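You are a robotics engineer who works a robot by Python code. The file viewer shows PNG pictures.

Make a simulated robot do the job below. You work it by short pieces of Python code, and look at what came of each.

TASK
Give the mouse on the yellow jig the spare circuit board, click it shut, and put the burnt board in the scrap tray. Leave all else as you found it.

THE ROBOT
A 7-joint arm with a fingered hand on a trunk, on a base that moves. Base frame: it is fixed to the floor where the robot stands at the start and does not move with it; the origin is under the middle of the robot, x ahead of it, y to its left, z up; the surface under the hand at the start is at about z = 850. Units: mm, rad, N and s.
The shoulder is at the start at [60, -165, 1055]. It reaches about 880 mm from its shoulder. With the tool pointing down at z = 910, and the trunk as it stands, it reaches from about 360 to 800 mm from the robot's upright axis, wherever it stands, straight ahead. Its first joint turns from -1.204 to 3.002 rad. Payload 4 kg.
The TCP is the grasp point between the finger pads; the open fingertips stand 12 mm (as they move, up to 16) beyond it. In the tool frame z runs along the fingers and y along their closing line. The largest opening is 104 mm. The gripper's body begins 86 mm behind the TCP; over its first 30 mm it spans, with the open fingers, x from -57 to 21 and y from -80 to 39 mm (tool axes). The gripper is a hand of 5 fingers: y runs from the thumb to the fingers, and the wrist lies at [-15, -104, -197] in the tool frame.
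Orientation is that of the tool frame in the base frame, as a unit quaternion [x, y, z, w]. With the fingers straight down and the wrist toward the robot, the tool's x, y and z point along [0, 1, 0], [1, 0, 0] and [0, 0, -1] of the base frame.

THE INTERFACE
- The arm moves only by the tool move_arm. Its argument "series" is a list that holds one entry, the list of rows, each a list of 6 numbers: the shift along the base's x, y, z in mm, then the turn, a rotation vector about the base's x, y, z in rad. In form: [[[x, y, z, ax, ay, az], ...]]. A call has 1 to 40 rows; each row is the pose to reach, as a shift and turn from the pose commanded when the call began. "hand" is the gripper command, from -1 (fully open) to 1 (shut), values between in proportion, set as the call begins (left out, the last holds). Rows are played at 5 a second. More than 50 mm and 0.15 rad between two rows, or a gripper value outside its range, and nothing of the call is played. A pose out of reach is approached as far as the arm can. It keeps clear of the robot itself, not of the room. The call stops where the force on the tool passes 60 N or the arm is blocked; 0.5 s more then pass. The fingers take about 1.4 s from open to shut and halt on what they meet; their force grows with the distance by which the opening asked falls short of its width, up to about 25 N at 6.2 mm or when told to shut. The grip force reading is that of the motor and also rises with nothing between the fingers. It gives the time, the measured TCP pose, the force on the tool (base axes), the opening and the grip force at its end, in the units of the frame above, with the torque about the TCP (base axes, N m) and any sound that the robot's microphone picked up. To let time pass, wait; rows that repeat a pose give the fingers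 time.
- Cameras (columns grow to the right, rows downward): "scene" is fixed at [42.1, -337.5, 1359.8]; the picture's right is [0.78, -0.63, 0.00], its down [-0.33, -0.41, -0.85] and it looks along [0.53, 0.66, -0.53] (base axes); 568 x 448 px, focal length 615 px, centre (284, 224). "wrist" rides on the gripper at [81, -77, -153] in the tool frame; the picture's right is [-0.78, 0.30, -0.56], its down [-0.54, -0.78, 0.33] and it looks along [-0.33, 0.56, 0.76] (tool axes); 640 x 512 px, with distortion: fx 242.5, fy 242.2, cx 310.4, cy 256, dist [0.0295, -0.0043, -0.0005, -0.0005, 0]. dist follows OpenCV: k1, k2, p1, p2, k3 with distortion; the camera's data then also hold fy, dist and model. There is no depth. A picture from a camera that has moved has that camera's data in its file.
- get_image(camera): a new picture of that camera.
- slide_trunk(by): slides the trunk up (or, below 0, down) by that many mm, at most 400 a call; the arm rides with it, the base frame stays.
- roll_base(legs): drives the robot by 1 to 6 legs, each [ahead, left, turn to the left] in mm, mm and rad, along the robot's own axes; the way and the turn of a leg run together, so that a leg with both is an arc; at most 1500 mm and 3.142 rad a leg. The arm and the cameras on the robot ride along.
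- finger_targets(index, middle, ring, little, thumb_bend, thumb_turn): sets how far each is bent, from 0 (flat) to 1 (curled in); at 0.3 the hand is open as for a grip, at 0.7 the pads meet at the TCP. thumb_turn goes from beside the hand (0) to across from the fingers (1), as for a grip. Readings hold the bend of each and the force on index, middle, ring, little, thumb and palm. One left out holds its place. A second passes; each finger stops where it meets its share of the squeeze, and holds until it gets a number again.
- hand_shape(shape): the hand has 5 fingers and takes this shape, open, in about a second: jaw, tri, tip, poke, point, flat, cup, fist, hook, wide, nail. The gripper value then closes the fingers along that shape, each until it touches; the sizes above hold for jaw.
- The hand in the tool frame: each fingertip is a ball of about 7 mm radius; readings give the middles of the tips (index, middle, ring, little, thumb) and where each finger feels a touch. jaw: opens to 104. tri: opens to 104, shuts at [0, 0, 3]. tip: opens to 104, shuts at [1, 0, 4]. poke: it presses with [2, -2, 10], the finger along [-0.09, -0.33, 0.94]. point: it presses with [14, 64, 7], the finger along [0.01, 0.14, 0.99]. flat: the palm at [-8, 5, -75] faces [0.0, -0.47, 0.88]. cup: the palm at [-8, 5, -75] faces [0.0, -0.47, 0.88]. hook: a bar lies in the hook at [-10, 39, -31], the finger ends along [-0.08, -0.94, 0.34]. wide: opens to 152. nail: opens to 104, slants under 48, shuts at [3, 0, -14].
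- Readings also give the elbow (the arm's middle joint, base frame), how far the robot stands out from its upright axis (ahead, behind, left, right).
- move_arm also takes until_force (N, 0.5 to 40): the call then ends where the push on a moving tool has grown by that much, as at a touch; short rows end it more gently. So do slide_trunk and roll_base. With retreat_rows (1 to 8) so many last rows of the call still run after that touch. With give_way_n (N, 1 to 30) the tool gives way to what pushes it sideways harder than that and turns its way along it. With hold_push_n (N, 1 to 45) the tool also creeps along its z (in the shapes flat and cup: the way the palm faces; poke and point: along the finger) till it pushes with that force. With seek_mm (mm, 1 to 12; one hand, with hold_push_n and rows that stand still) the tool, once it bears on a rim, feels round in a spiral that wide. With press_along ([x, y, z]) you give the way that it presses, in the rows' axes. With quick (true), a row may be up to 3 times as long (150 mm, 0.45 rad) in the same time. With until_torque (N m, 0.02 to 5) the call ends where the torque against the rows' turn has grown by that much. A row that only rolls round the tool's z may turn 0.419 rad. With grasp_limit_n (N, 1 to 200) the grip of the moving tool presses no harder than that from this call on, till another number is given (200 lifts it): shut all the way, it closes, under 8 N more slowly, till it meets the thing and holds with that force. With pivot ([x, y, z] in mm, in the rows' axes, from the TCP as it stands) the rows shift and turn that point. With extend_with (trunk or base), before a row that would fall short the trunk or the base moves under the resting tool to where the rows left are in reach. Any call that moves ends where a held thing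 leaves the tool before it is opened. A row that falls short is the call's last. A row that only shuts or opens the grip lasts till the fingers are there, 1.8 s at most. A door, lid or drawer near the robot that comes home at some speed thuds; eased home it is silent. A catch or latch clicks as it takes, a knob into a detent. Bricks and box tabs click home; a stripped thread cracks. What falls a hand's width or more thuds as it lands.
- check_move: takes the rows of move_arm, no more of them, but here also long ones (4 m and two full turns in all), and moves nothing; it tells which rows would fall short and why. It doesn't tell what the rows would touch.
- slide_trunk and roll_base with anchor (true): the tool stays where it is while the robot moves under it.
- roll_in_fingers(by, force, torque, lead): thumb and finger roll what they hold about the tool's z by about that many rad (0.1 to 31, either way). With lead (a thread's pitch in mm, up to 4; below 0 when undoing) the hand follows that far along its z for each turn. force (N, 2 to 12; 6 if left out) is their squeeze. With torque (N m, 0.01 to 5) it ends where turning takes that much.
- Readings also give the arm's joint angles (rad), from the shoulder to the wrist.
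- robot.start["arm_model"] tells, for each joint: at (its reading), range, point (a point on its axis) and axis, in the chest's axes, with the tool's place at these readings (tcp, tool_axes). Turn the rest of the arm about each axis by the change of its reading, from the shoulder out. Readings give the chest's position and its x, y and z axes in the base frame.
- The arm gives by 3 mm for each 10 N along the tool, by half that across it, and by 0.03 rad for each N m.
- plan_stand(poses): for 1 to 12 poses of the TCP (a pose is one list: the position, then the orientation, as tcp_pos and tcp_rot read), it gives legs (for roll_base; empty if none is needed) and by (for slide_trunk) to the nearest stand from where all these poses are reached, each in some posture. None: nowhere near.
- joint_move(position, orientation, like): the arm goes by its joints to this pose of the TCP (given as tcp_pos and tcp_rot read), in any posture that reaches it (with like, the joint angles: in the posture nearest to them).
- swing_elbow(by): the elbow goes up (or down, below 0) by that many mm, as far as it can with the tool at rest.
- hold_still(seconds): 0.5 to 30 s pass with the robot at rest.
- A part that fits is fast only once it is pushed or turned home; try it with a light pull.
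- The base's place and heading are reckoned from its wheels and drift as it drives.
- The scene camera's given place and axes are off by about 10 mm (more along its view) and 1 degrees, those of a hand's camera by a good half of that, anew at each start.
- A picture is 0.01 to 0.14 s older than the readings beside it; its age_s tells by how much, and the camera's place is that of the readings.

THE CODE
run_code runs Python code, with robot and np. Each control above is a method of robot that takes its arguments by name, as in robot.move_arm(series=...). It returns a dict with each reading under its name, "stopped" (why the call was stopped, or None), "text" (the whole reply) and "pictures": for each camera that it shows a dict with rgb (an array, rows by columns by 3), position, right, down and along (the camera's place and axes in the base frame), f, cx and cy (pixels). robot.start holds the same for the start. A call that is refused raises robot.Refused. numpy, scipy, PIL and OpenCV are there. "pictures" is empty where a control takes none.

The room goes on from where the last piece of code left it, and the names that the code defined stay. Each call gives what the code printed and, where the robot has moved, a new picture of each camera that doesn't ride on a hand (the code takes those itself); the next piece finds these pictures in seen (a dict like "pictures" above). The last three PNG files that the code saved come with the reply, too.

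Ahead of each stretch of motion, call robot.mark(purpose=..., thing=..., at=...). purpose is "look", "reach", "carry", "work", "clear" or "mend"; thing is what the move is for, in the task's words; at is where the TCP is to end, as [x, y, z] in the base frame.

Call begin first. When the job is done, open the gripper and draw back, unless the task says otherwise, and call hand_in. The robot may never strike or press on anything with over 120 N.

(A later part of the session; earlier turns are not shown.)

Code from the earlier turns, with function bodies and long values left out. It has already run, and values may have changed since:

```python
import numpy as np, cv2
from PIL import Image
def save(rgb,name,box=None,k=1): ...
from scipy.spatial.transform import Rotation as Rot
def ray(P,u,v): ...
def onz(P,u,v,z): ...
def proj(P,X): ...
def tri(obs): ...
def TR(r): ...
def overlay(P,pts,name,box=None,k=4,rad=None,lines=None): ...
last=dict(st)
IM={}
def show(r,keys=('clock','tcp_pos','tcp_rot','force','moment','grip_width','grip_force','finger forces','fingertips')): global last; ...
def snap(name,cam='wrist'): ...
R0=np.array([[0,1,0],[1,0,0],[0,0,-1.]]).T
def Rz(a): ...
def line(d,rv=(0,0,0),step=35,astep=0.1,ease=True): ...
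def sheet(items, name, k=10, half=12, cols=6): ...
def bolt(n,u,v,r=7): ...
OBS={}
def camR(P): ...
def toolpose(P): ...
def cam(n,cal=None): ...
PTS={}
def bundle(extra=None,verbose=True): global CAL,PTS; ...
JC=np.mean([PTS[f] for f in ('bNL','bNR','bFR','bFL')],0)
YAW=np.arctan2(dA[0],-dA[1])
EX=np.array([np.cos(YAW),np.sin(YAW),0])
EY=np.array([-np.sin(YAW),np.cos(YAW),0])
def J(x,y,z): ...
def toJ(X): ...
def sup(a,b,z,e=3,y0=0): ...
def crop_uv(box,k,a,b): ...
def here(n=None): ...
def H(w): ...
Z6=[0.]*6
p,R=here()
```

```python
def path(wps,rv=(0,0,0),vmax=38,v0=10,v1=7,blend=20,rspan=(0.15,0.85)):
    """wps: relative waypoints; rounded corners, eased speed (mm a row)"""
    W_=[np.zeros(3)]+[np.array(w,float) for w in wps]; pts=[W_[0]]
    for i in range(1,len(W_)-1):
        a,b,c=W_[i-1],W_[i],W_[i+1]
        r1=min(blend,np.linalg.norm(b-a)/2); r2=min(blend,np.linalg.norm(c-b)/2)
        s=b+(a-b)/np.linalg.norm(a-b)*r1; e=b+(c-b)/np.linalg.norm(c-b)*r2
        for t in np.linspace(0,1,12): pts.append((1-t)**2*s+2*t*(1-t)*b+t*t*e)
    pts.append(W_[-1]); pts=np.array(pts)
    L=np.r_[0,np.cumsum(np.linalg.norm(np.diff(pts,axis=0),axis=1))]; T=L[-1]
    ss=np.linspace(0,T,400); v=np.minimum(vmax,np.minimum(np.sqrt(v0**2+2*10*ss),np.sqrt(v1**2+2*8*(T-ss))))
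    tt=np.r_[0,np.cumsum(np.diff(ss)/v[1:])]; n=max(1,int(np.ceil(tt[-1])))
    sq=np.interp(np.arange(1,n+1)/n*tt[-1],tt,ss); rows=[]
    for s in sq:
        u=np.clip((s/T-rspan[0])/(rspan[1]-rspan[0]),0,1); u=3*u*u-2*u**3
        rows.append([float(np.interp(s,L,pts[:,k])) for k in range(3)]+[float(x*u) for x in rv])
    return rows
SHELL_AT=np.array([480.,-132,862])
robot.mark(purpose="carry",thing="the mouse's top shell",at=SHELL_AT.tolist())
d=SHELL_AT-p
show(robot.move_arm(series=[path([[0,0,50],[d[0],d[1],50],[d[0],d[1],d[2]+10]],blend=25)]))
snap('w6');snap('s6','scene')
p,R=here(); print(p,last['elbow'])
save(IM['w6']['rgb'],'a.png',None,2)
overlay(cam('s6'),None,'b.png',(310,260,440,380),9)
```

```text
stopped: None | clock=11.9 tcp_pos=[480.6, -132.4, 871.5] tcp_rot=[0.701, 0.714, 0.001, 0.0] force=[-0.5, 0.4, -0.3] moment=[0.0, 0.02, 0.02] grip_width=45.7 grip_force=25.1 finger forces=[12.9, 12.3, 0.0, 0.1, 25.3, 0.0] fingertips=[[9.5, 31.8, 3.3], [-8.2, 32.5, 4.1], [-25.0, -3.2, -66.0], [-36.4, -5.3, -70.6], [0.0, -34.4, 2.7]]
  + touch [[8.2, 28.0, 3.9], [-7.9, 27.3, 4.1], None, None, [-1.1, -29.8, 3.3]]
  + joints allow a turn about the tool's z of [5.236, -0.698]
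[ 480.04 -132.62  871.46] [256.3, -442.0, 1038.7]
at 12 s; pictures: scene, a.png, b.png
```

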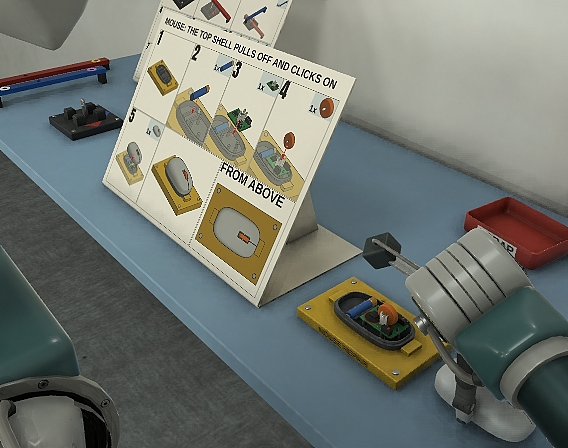

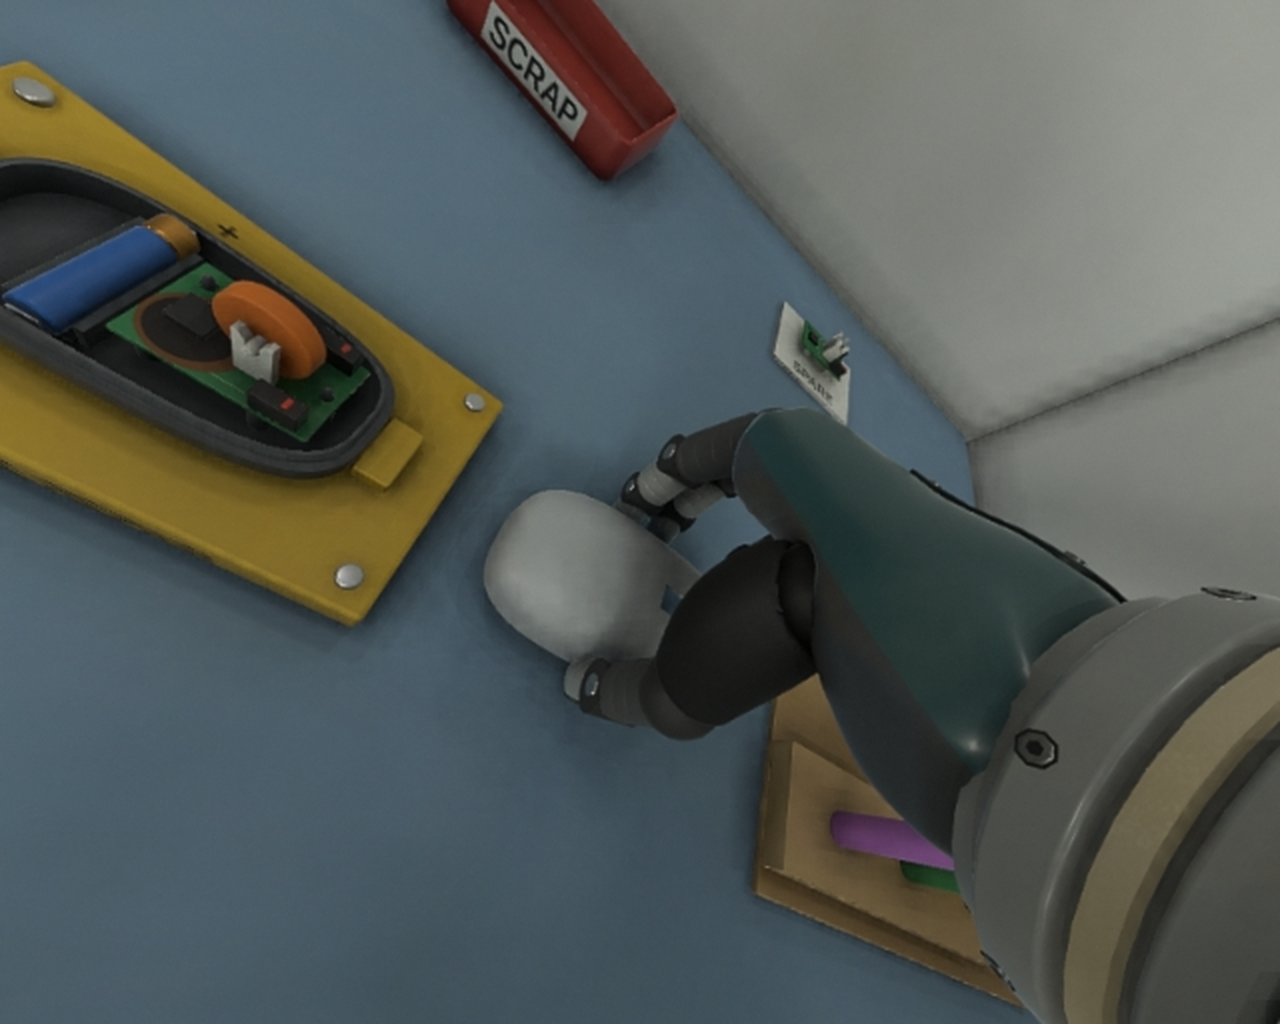

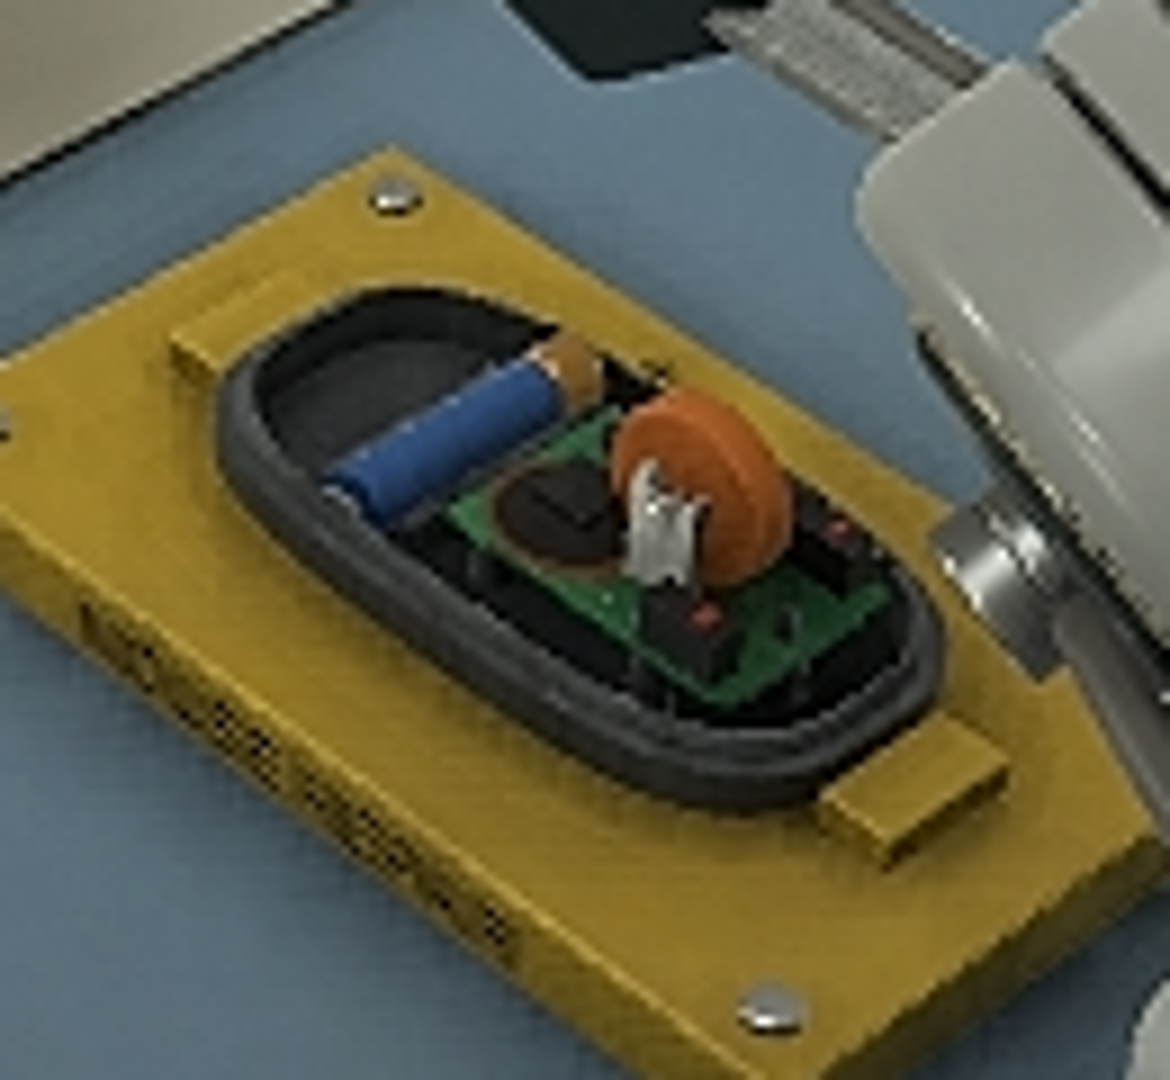

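```python
show(robot.move_arm(series=[[[0,0,-z,0,0,0] for z in (4,7,9,10.5,12,13.5,15)]],until_force=2.5))
snap('w7');snap('s7','scene')
p,R=here(); print(p,Rot.from_matrix(R@R0.T).as_rotvec()*1000)
def enh(n,name,box,k,g=0.7,avg=None):
    rgb=IM[n]['rgb'] if avg is None else avg
    t=np.array(Image.fromarray(np.clip(rgb,0,255).astype(np.uint8)).crop(box).resize((int((box[2]-box[0])*k),int((box[3]-box[1])*k)),Image.LANCZOS))
    Image.fromarray(np.clip((t/255.)**g*255*1.1,0,255).astype(np.uint8)).save(name)
def snapN(name,camn='wrist',N=6):
    P=snap(name,camn); a=[P['rgb'].astype(float)]+[robot.get_image(camera=camn)['pictures'][camn]['rgb'].astype(float) for _ in range(N-1)]
    P['rgb']=np.round(np.mean(a,0)).astype(np.uint8); return P
snapN('w7');snapN('s7','scene')
enh('w7','a.png',(30,90,210,240),7)
enh('s7','b.png',(345,290,420,350),15)
enh('w7','c.png',(380,135,440,215),13)
```

```text
stopped: stopped in row 7: the force on the tool changed by as much as was asked; the commanded pose now lies on the row's line, as far along as the tool got | clock=13.8 tcp_pos=[479.7, -133.5, 861.5] tcp_rot=[0.701, 0.713, 0.001, 0.001] force=[-0.6, -1.0, -0.5] moment=[0.02, 0.04, -0.02] grip_width=46.0 grip_force=25.3 finger forces=[13.0, 11.3, 0.0, 0.0, 24.2, 0.0] fingertips=[[8.6, 32.4, 4.5], [-9.1, 31.4, 4.1], [-25.0, -3.2, -66.0], [-36.4, -5.3, -70.6], [3.6, -33.9, 3.1]]
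  + touch [[8.0, 29.4, 3.6], [-8.7, 27.9, 4.9], None, None, [3.1, -29.2, 3.0]]
  + joints allow a turn about the tool's z of [5.236, -0.698]
  + stopped in row 7 the force on the tool changed by as much as was asked; the commanded pose now lies on the row's line, as far along as the tool got
[ 479.39 -132.65  861.7 ] [ 1.3  -0.04 19.52]
at 14 s; pictures: scene, a.png, b.png, c.png
```

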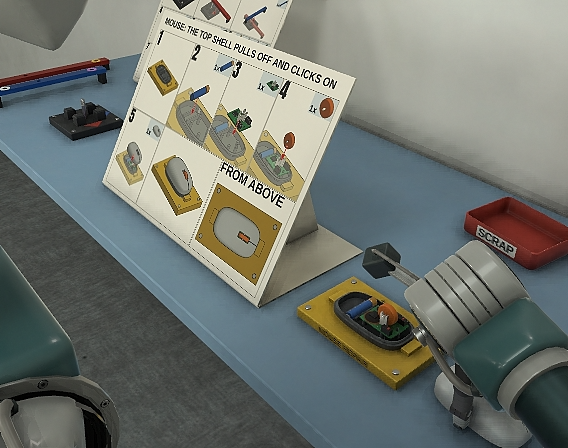

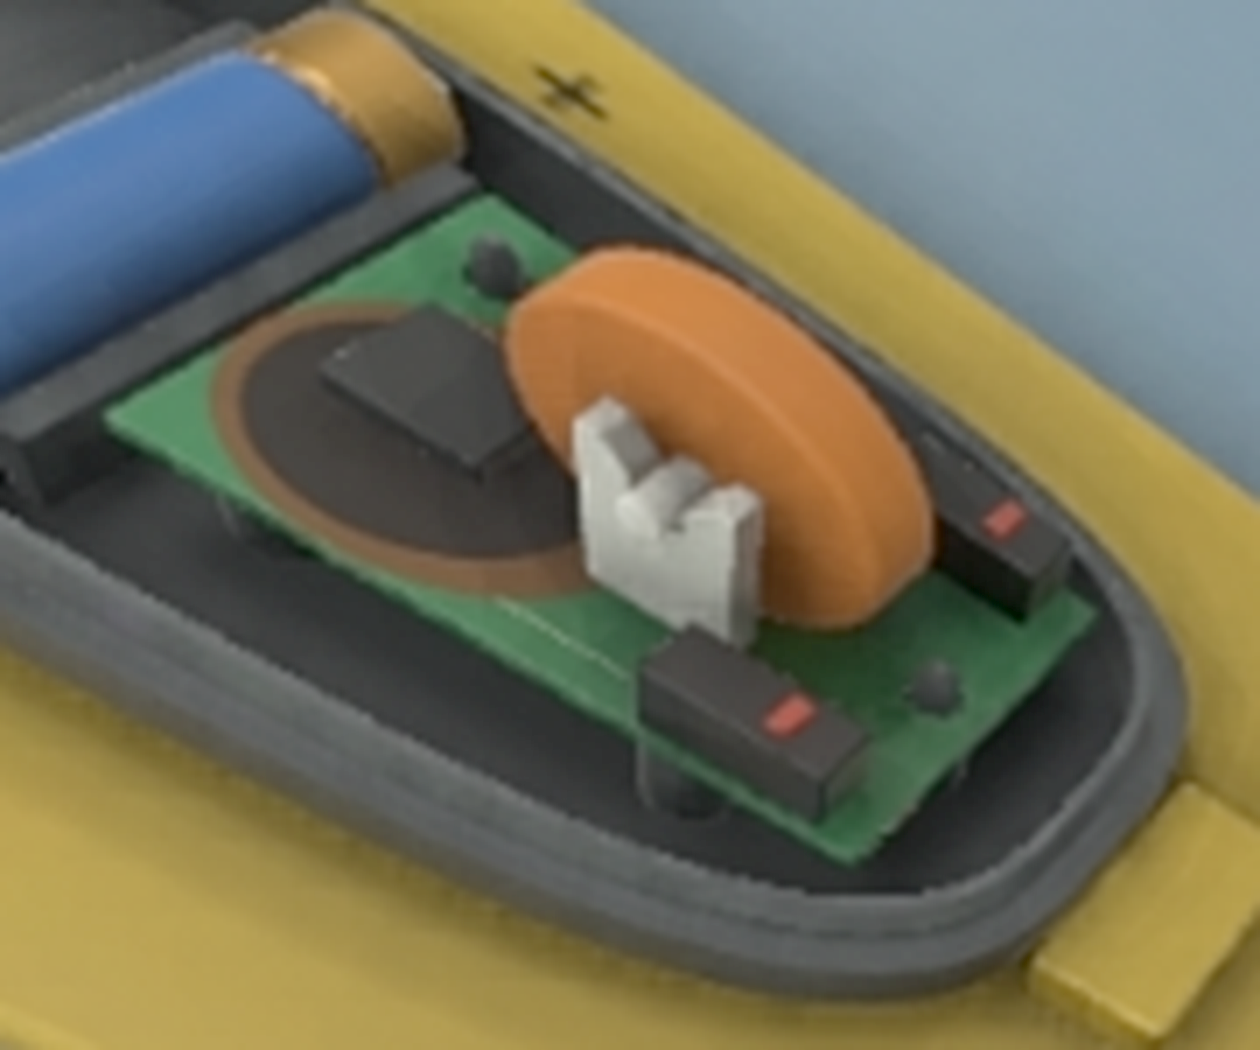

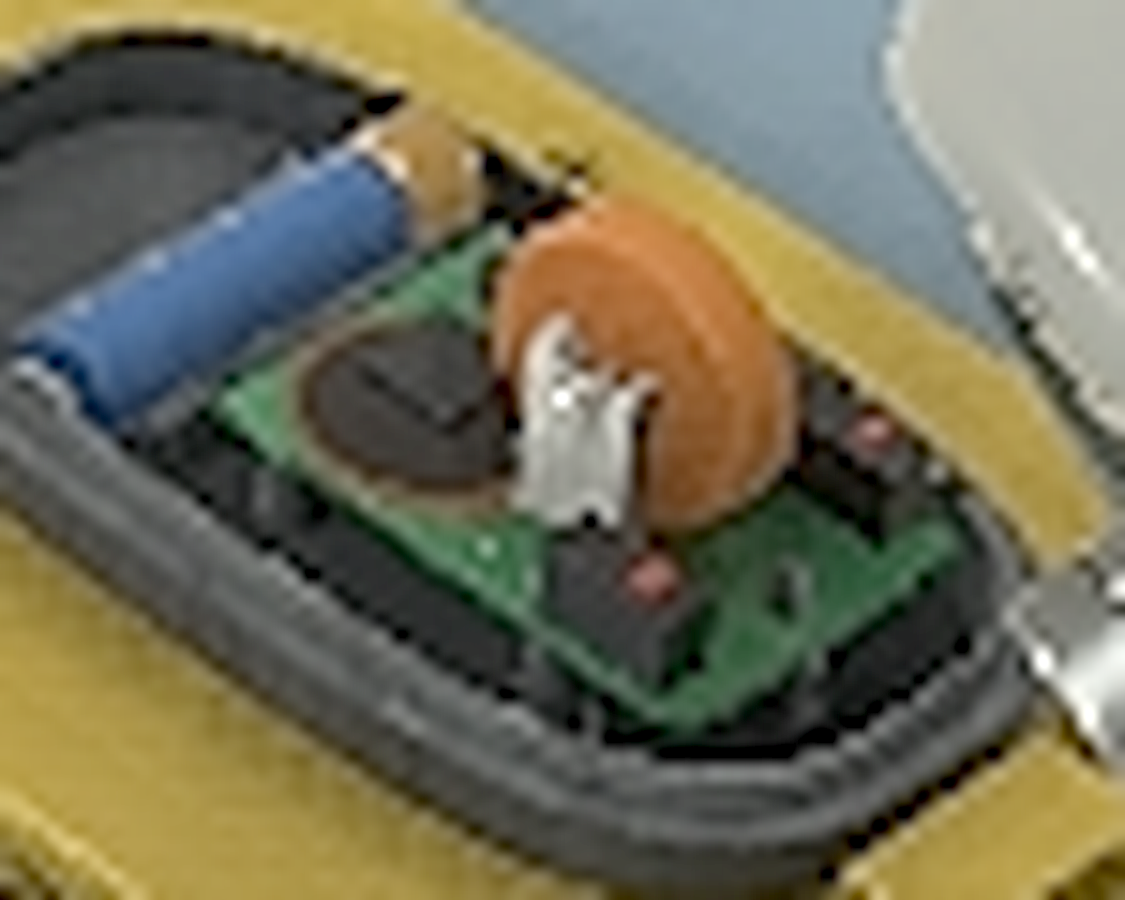

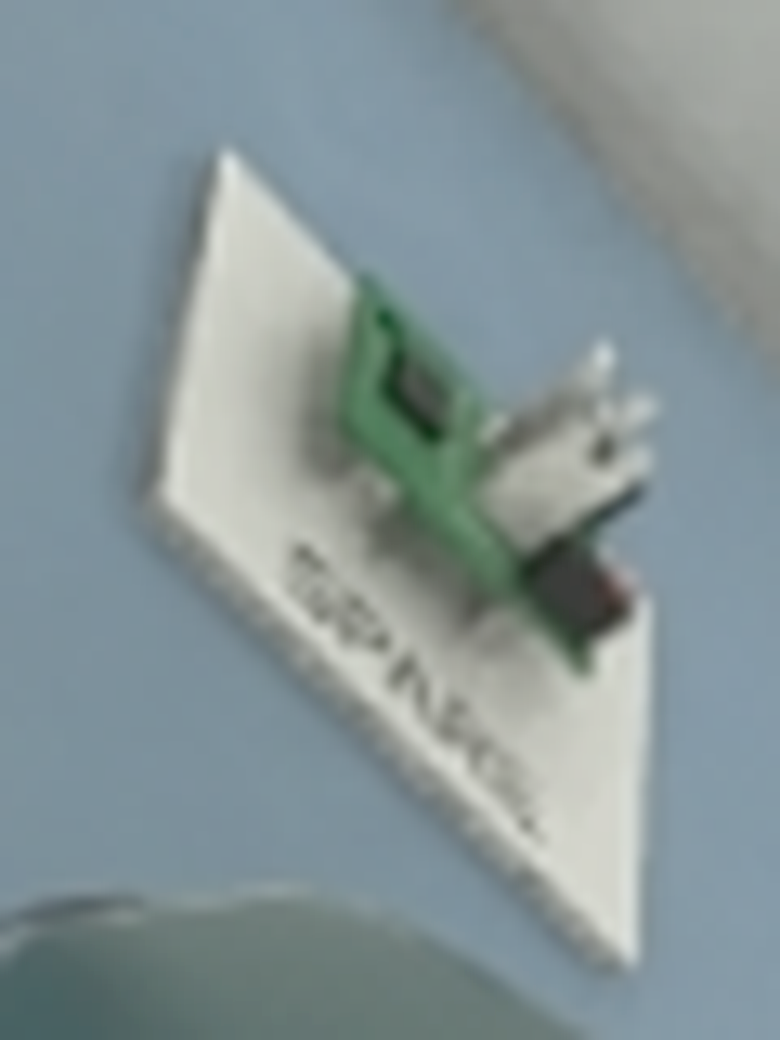

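```python
def addjig(n,names=('bNL','bNR','bFR','bFL')):
    C=cam(n); out=[]
    for f in names:
        u,v=proj(C,PTS[f])[0]
        if not(12<u<628 and 12<v<500): continue
        rad=np.linalg.norm(proj(C,PTS[f]+[3.5,0,0])[0]-[u,v]); rad2=np.linalg.norm(proj(C,PTS[f]+[0,3.5,0])[0]-[u,v])
        r=int(max(rad,rad2)+3.5)
        try:
            q=bolt(n,u,v,r); OBS[(n,f)]=q; out.append((n,q[0],q[1],f))
        except Exception as e: print(n,f,e)
    return out
it=[]
for n in ('w3','w4','w5'): it+=addjig(n,('bNL','bNR','bFL'))
for n in ('w6','w7'): it+=addjig(n,('bNR','bFR','bFL'))
OBS[('s7','bFL')]=crop_uv((310,260),9,396,195); it.append(('s7',*OBS[('s7','bFL')],'bFL'))
OBS[('w6','plus')]=(228/2-.25,231/2-.25); OBS[('w7','plus')]=crop_uv((30,90),7,569,92)
OBS[('w6','cFR')]=(503/2-.25,404/2-.25);OBS[('w6','wood')]=(756/2-.25,893/2-.25)
for k in (('w6','plus'),('w7','plus'),('w6','cFR'),('w6','wood')): it.append((k[0],*OBS[k],k[1]))
sheet(it,'a.png',k=7,half=14,cols=6)
save(IM['w7']['rgb'],'b.png',(200,200,400,420),5)
```

```text
at 14 s; pictures: a.png, b.png
```

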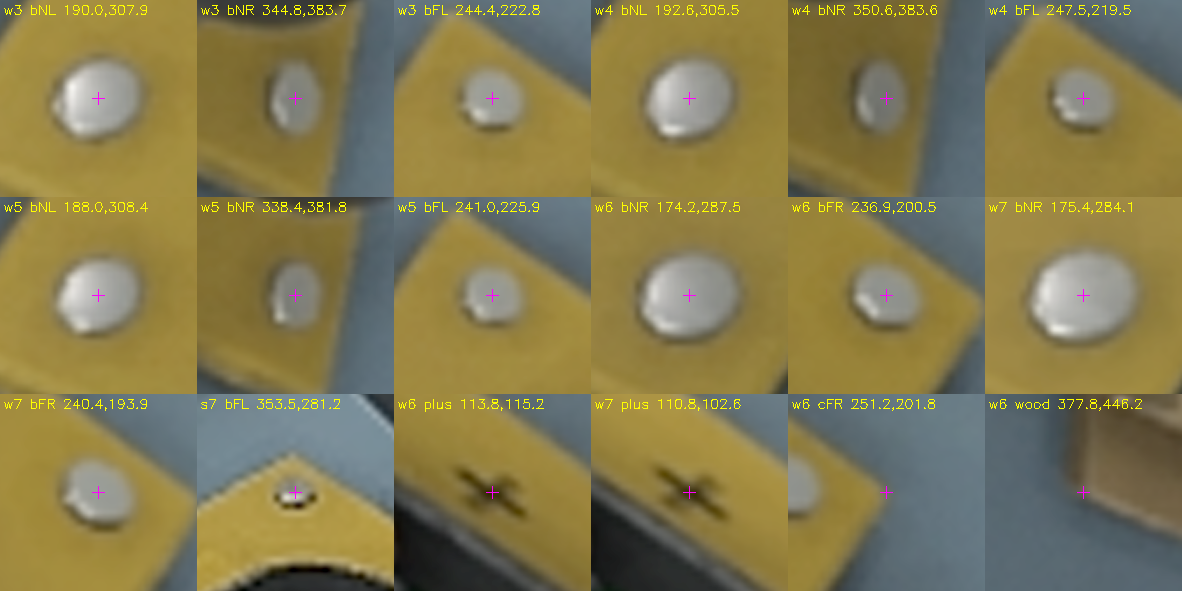

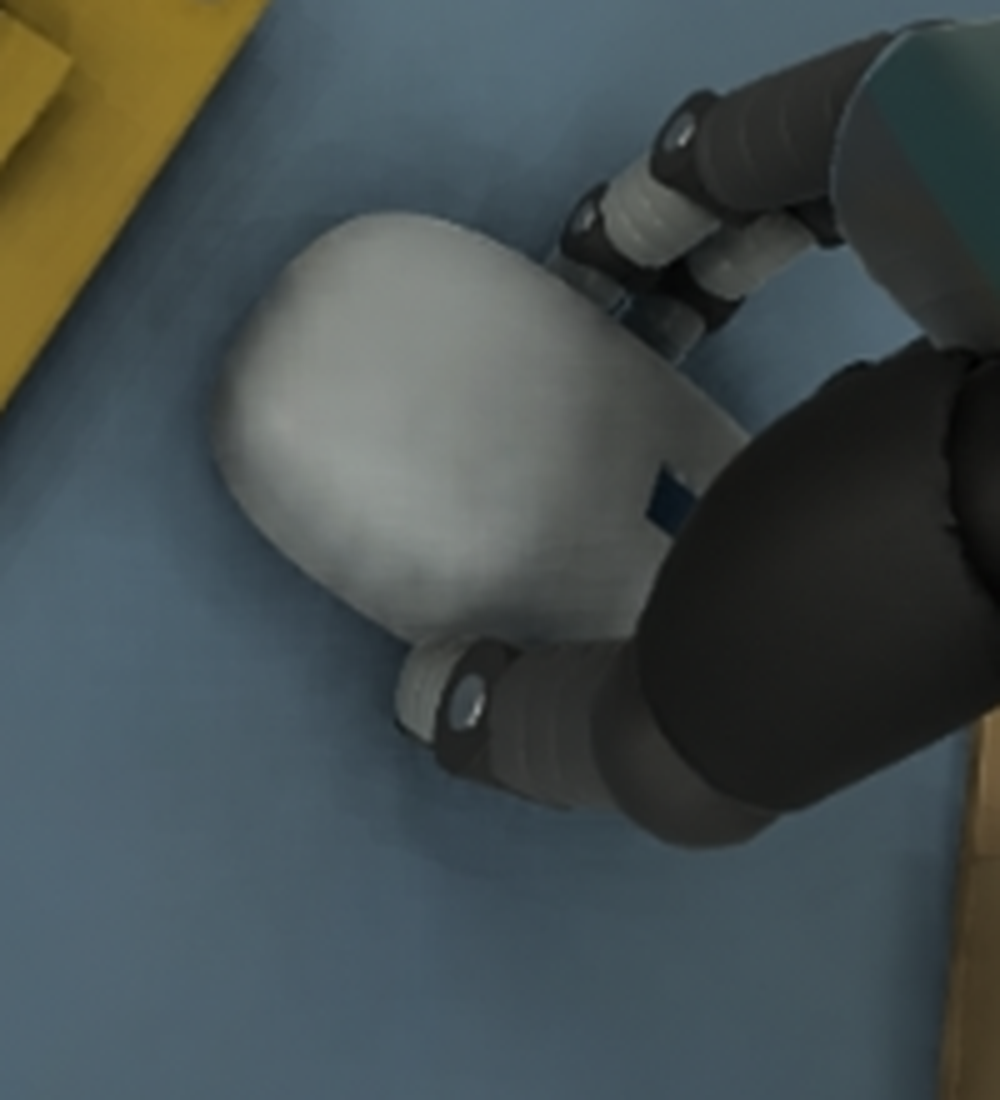

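```python
OBS[('w4','bNR')]=(349.8,383.4); OBS[('w6','cFR')]=(251.1,201.2)
OBS[('s0','bFL')]=OBS.pop(('s7','bFL'))
bundle()
def updJ():
    global JC,YAW,EX,EY
    JC=np.mean([PTS[f] for f in ('bNL','bNR','bFR','bFL')],0); JC[2]=0
    dA=PTS['bNR']-PTS['bNL']+PTS['bFR']-PTS['bFL']; YAW=np.arctan2(dA[0],-dA[1])
    EX=np.array([np.cos(YAW),np.sin(YAW),0]);EY=np.array([-np.sin(YAW),np.cos(YAW),0]); print('J',JC,YAW)
updJ()
cw=lambda a,b:crop_uv((30,90),7,a,b); cs=lambda a,b:crop_uv((345,290),15,a,b)
F=dict(rearNear=((104,415),(215,400)),rearFar=((490,193),(503,225)),frontNear=((850,856),(688,722)),frontFar=((1098,610),(965,535)),
 redN=((790,715),(652,577)),redF=((1005,520),(872,430)),pinF=((938,675),(795,572)),forkRear=((597,408),(553,322)),forkFront=((742,492),(645,382)),axle=((640,517),(562,397)),chip=((478,468),(447,415)))
for f,(a,b) in F.items():
    X,e=tri([(cam('w7'),*cw(*a)),(cam('s7'),*cs(*b))]); print(f,toJ(X),e)
for z in (873,874,875,876):
    print(z,[toJ(onz(cam('w7'),*cw(*F[f][0]),z))[:2] for f in ('rearNear','rearFar','frontNear','frontFar')])
```

```text
w [ 0.54 -5.73 -1.  ] [ 6.81 10.13 -3.27] s [ 1.76 -1.16 -7.75] [-4.04  9.85 -1.89] cost 17.155022351193036
s0 [-0.06  0.06 -0.01] [ 0.02 -0.08 -0.1 ]
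s1 [ 0.34 -0.35  0.03] [-0.    0.    0.09]
w0 [ 0.11 -0.02  0.01] [ 0.13 -0.2   0.4 ]
w1 [ 0.19 -0.21 -0.33] [-0.28  0.    1.01]
w2 [0.37 0.02 0.47] [ 0.04 -0.15 -0.62]
w3 [-0.04  0.32  0.04] [-0.04  0.05  0.01]
w4 [-0.75  0.57 -0.31] [ 0.07  0.04 -0.02]
w5 [ 0.24 -0.44  0.01] [-0.15  0.03  0.12]
w6 [-1.05  0.22  0.17] [0.13 0.01 0.39]
w7 [ 0.38 -0.14 -0.01] [-0.02 -0.04 -0.94]
bFL [515.92  92.97 864.25]
bFR [518.84 -46.84 864.23]
bNL [435.9   91.27 864.25]
bNR [438.88 -48.58 864.23]
cFL [525.2  102.61 861.9 ]
cFR [528.65 -55.94 861.87]
cNL [426.52 100.47 861.82]
cNR [429.99 -58.2  861.93]
plus [516.5   42.05 863.42]
st [587.62 144.57 851.87]
wood [ 408.78 -250.12  848.61]
{('w2', 4): [-0.1, -0.7], ('w0', 2): [1.4, 1.2], ('s1', 4): [-1.1, -0.0], ('s0', 0): [-0.9, 0.3], ('s0', 2): [0.8, -0.2]}
J [477.38  22.2    0.  ] 0.02112371262401393
rearNear [-16.15   7.69 877.07] [0.2, 0.2]
rearFar [ 14.     5.77 879.92] [0.1, 0.1]
frontNear [-15.99 -40.09 877.43] [0.3, 0.3]
frontFar [ 15.52 -40.31 877.87] [0.2, 0.2]
redN [-12.69 -32.93 884.94] [0.1, 0.1]
redF [ 11.86 -33.24 885.77] [0.1, 0.1]
pinF [ -0.2  -36.39 880.52] [0.3, 0.3]
forkRear [ -6.71 -16.36 895.64] [0.1, 0.1]
forkFront [ -4.77 -24.12 893.76] [0.0, 0.0]
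axle [-11.31 -21.85 894.41] [0.2, 0.2]
chip [ -7.04  -7.96 880.93] [0.3, 0.3]
873 [array([-14.15,   9.89]), array([18.88,  9.97]), array([-14.05, -38.84]), array([ 18.79, -39.06])]
874 [array([-14.63,   9.3 ]), array([18.16,  9.38]), array([-14.53, -39.08]), array([ 18.08, -39.3 ])]
875 [array([-15.12,   8.71]), array([17.45,  8.79]), array([-15.02, -39.32]), array([ 17.36, -39.55])]
876 [array([-15.6 ,   8.12]), array([16.73,  8.2 ]), array([-15.5 , -39.57]), array([ 16.65, -39.79])]
at 14 s; pictures: none, as the robot has not moved
```

```python
zt=877.0
C=cam('w7')
def onx(C,uv,x):
    o,d=ray(C,*uv); t=(x-(o-JC)@EX)/(d@EX); return toJ(o+t*d)
print('pin rear base',toJ(onz(C,*cw(495,272),zt+.5)),'pin front base',toJ(onz(C,*cw(935,692),zt+.5)))
print('fork foot rear',toJ(onz(C,*cw(588,572),zt)),'fork foot front outer',toJ(onz(C,*cw(728,655),zt)),'inner',toJ(onz(C,*cw(755,633),zt)))
print('switch foot',toJ(onz(C,*cw(640,718),zt)),toJ(onz(C,*cw(818,822),zt)),toJ(onz(C,*cw(858,778),zt)),'far',toJ(onz(C,*cw(1025,622),zt)),toJ(onz(C,*cw(1060,585),zt)))
for x in (-7,-8):
    print(x,[onx(C,cw(*q),x) for q in ((572,420),(730,518),(640,517),(588,572),(655,545))])
def box(x0,x1,y0,y1,z0,z1):
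    a=[(x0,y0),(x1,y0),(x1,y1),(x0,y1),(x0,y0)]
    return [[(x,y,z0) for x,y in a],[(x,y,z1) for x,y in a]]+[[(x,y,z0),(x,y,z1)] for x,y in a[:4]]
def circ(c,r,ax):
    t=np.linspace(0,2*np.pi,40)
    return [[(c[0]+r*np.cos(s),c[1]+r*np.sin(s),c[2]) if ax=='z' else (c[0],c[1]+r*np.cos(s),c[2]+r*np.sin(s)) for s in t]]
# board frame: origin on the board's top, under the wheel's axle; x across, y to the rear
def board_lines(wheel=False):
    L=box(-16,16,-20,28,-1.6,0)+box(9.5,15.5,-17.5,-4.5,0,6.5)+box(-15.5,-9.5,-17.5,-4.5,0,6.5)+box(4.5,7.5,-5.5,5.5,0,17)+box(-7.5,-4.5,-5.5,5.5,0,17)+circ((0,-16,0),2,'z')+circ((10,23,0),2,'z')
    if wheel: L+=wheel_lines((0,0,14.5))
    return L
def wheel_lines(c): return circ((c[0]-3.5,c[1],c[2]),12.5,'x')+circ((c[0]+3.5,c[1],c[2]),12.5,'x')+[[(c[0]-9,c[1],c[2]),(c[0]+9,c[1],c[2])]]
def place(L,o,R): return [np.array(l,float)@R.T+o for l in L]
B0=J(0,-20,zt)
overlay(cam('w7'),None,'a.png',(30,90,210,240),7,lines=place(board_lines(True),B0,Rz(YAW)))
overlay(cam('s7'),None,'b.png',(345,290,420,350),15,lines=place(board_lines(True),B0,Rz(YAW)))
```

```text
pin rear base [  9.93   2.94 877.5 ] pin front base [ -0.13 -36.09 877.5 ]
fork foot rear [ -7.16 -15.29 877.  ] fork foot front outer [ -6.88 -24.86 877.  ] inner [ -4.04 -24.91 877.  ]
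switch foot [-15.08 -24.31 877.  ] [-14.93 -36.75 877.  ] [-10.01 -36.51 877.  ] far [ 10.65 -36.85 877.  ] [ 15.84 -36.71 877.  ]
-7 [array([ -7.  , -14.87, 893.14]), array([ -7.  , -24.78, 893.63]), array([ -7.  , -18.94, 887.33]), array([ -7.  , -15.17, 876.71]), array([ -7.  , -19.89, 885.19])]
-8 [array([ -8.  , -15.65, 894.75]), array([ -8.  , -25.43, 895.23]), array([ -8.  , -19.66, 889.01]), array([ -8.  , -15.94, 878.54]), array([ -8. , -20.6, 886.9])]
at 14 s; pictures: a.png, b.png
```

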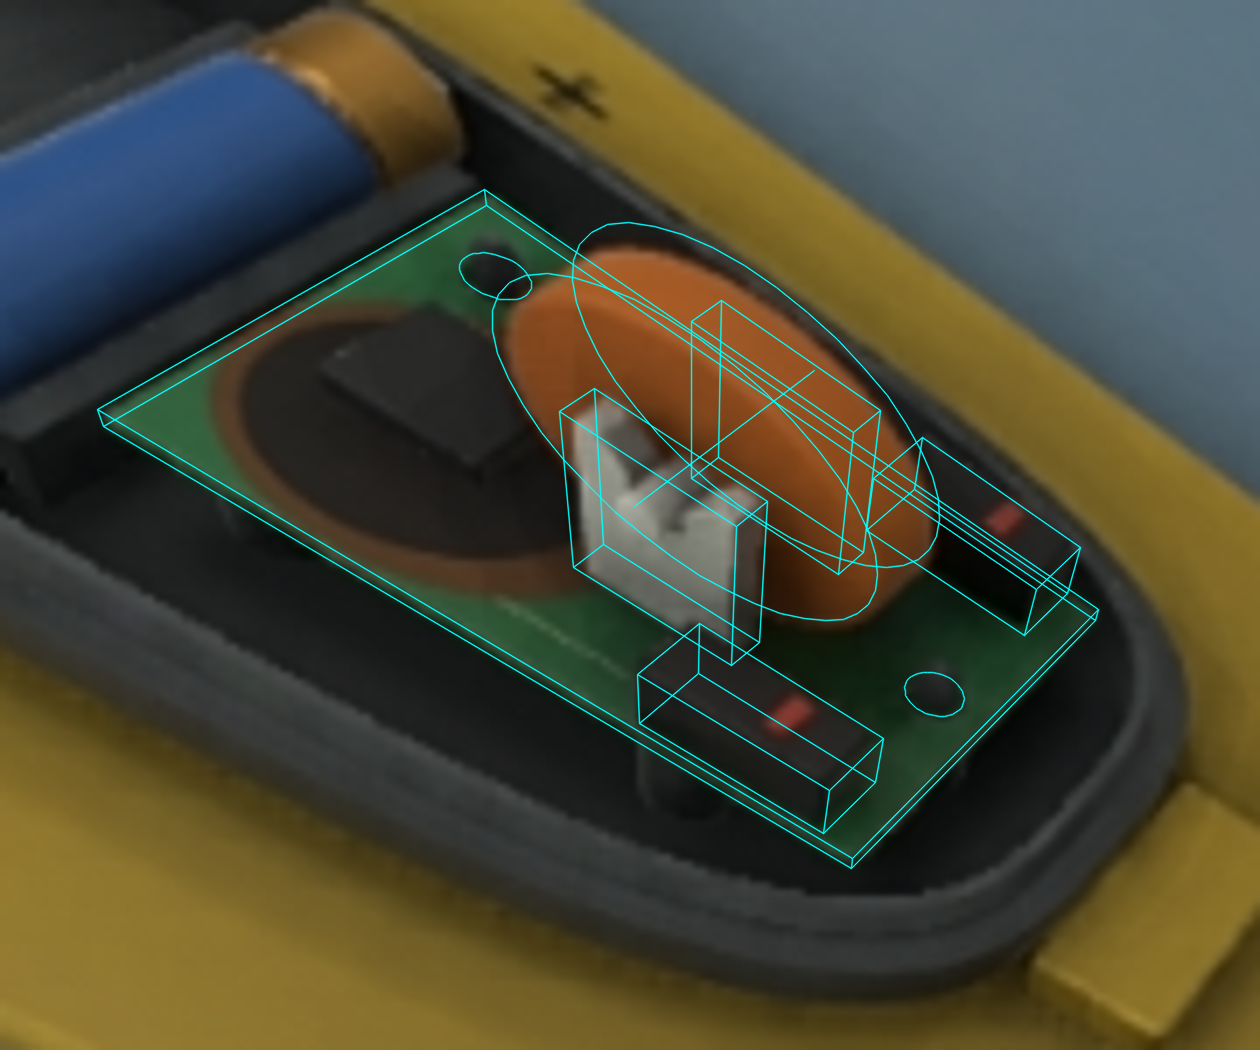

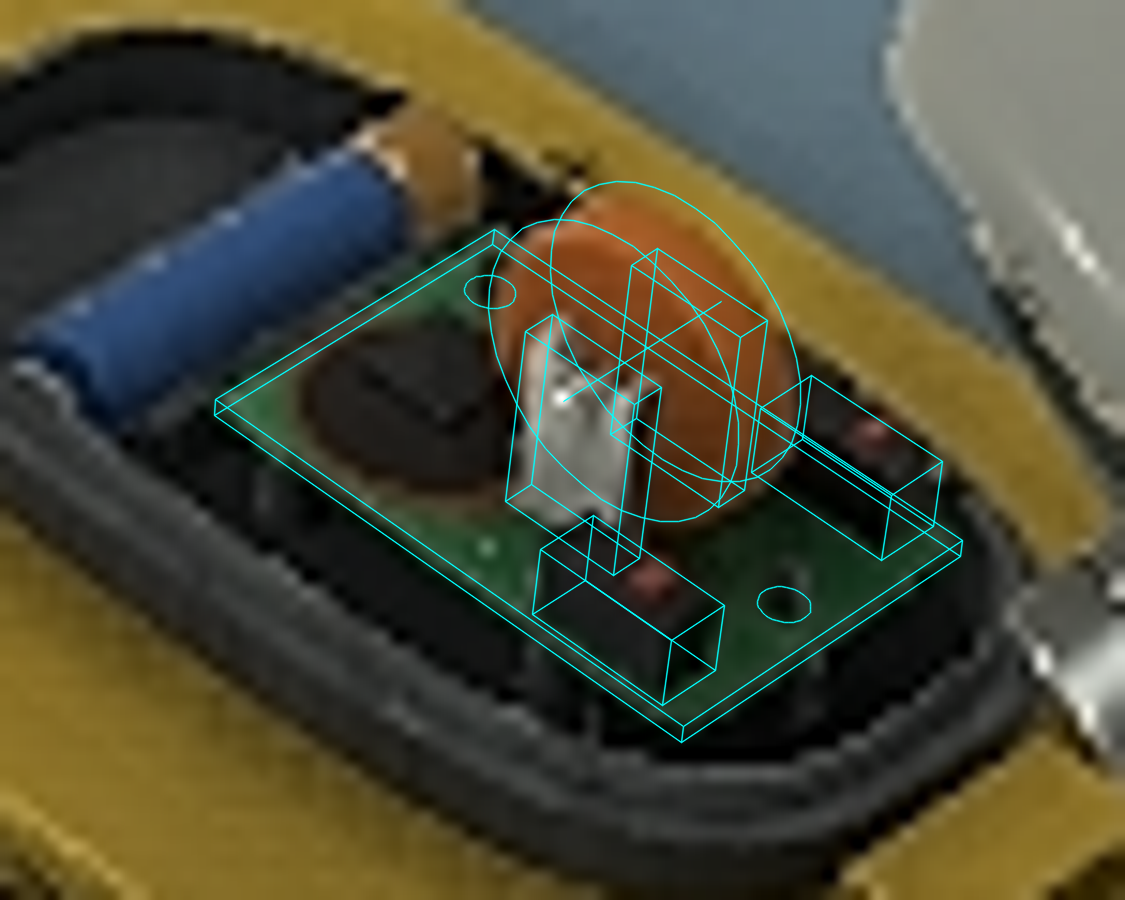

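```python
def board_lines(wheel=False):
    L=box(-15.8,15.8,-20,27.7,-1.6,0)+box(10,15.2,-17,-4.4,0,6.5)+box(-15.2,-10,-17,-4.4,0,6.5)+box(4.1,7.1,-5,5,0,16.5)+box(-7.1,-4.1,-5,5,0,16.5)+circ((0,-16,0),2,'z')+circ((10,23,0),2,'z')
    if wheel: L+=wheel_lines((0,0,13.2))
    return L
def wheel_lines(c): return circ((c[0]-3.3,c[1],c[2]),12,'x')+circ((c[0]+3.3,c[1],c[2]),12,'x')+[[(c[0]-8.3,c[1],c[2]),(c[0]+8.3,c[1],c[2])]]
SHELL_PARK=(p.copy(),R.copy())
robot.mark(purpose="clear",thing="the mouse's top shell",at=(p+[0,0,50]).tolist())
show(robot.move_arm(series=[[Z6,[0,0,0.5,0,0,0]]],hand=H(78)))
snap('w8')
tgt=J(0,-20,945)
robot.mark(purpose="reach",thing="the scroll wheel",at=J(0,-20,903).tolist())
d=tgt-p-[0,0,.5]
show(robot.move_arm(series=[path([[0,0,d[2]],d],blend=45)]))
show(robot.hand_shape(shape='tip'))
snapN('w9');snapN('s9','scene')
p,R=here(); print(toJ(p),Rot.from_matrix(R@R0.T).as_rotvec()*1000)
save(IM['w9']['rgb'],'a.png',None,2)
overlay(cam('w9'),last['fingertips']@R.T+p,'b.png',(220,260,330,360),10,7,lines=place(board_lines(True),B0,Rz(YAW)))
save(IM['w8']['rgb'],'c.png',(200,200,400,420),4)
```

```text
stopped: None | clock=15.7 tcp_pos=[479.7, -133.5, 861.7] tcp_rot=[0.701, 0.713, 0.001, 0.001] force=[-0.2, 0.8, 0.0] moment=[-0.01, 0.0, 0.01] grip_width=81.4 grip_force=0.0 finger forces=[0.0, 0.0, 0.1, 0.0, 0.0, 0.1] fingertips=[[8.8, 46.8, 4.6], [-8.7, 46.3, 3.3], [-24.6, -6.4, -54.6], [-36.9, -8.6, -62.4], [0.5, -48.0, 2.7]]
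  + joints allow a turn about the tool's z of [5.236, -0.698]
stopped: None | clock=17.7 tcp_pos=[479.5, 3.9, 945.5] tcp_rot=[0.701, 0.713, 0.0, 0.002] force=[0.4, 0.2, -0.2] moment=[-0.02, -0.01, 0.0] grip_width=81.4 grip_force=0.1 finger forces=[0.0, 0.0, 0.0, 0.1, 0.0, 0.0] fingertips=[[8.8, 46.8, 4.6], [-8.7, 46.3, 3.3], [-24.6, -6.4, -54.6], [-36.3, -8.2, -63.0], [0.5, -48.0, 2.7]]
  + joints allow a turn about the tool's z of [5.236, -1.047]
stopped: None | clock=18.6 tcp_pos=[479.3, 3.7, 945.8] tcp_rot=[0.701, 0.713, 0.001, 0.001] force=[0.0, -0.9, -0.9] moment=[-0.01, 0.01, -0.02] grip_width=90.5 grip_force=0.1 finger forces=[0.0, 0.0, 0.0, 0.0, 0.1, 0.1] fingertips=[[0.2, 57.9, 1.6], [-9.5, -3.2, -43.0], [-24.6, -6.4, -54.6], [-36.3, -8.2, -63.0], [0.6, -59.8, 1.4]]
[  1.69 -18.8  945.62] [-0.35 -0.25 18.68]
at 20 s; pictures: scene, a.png, b.png, c.png
```

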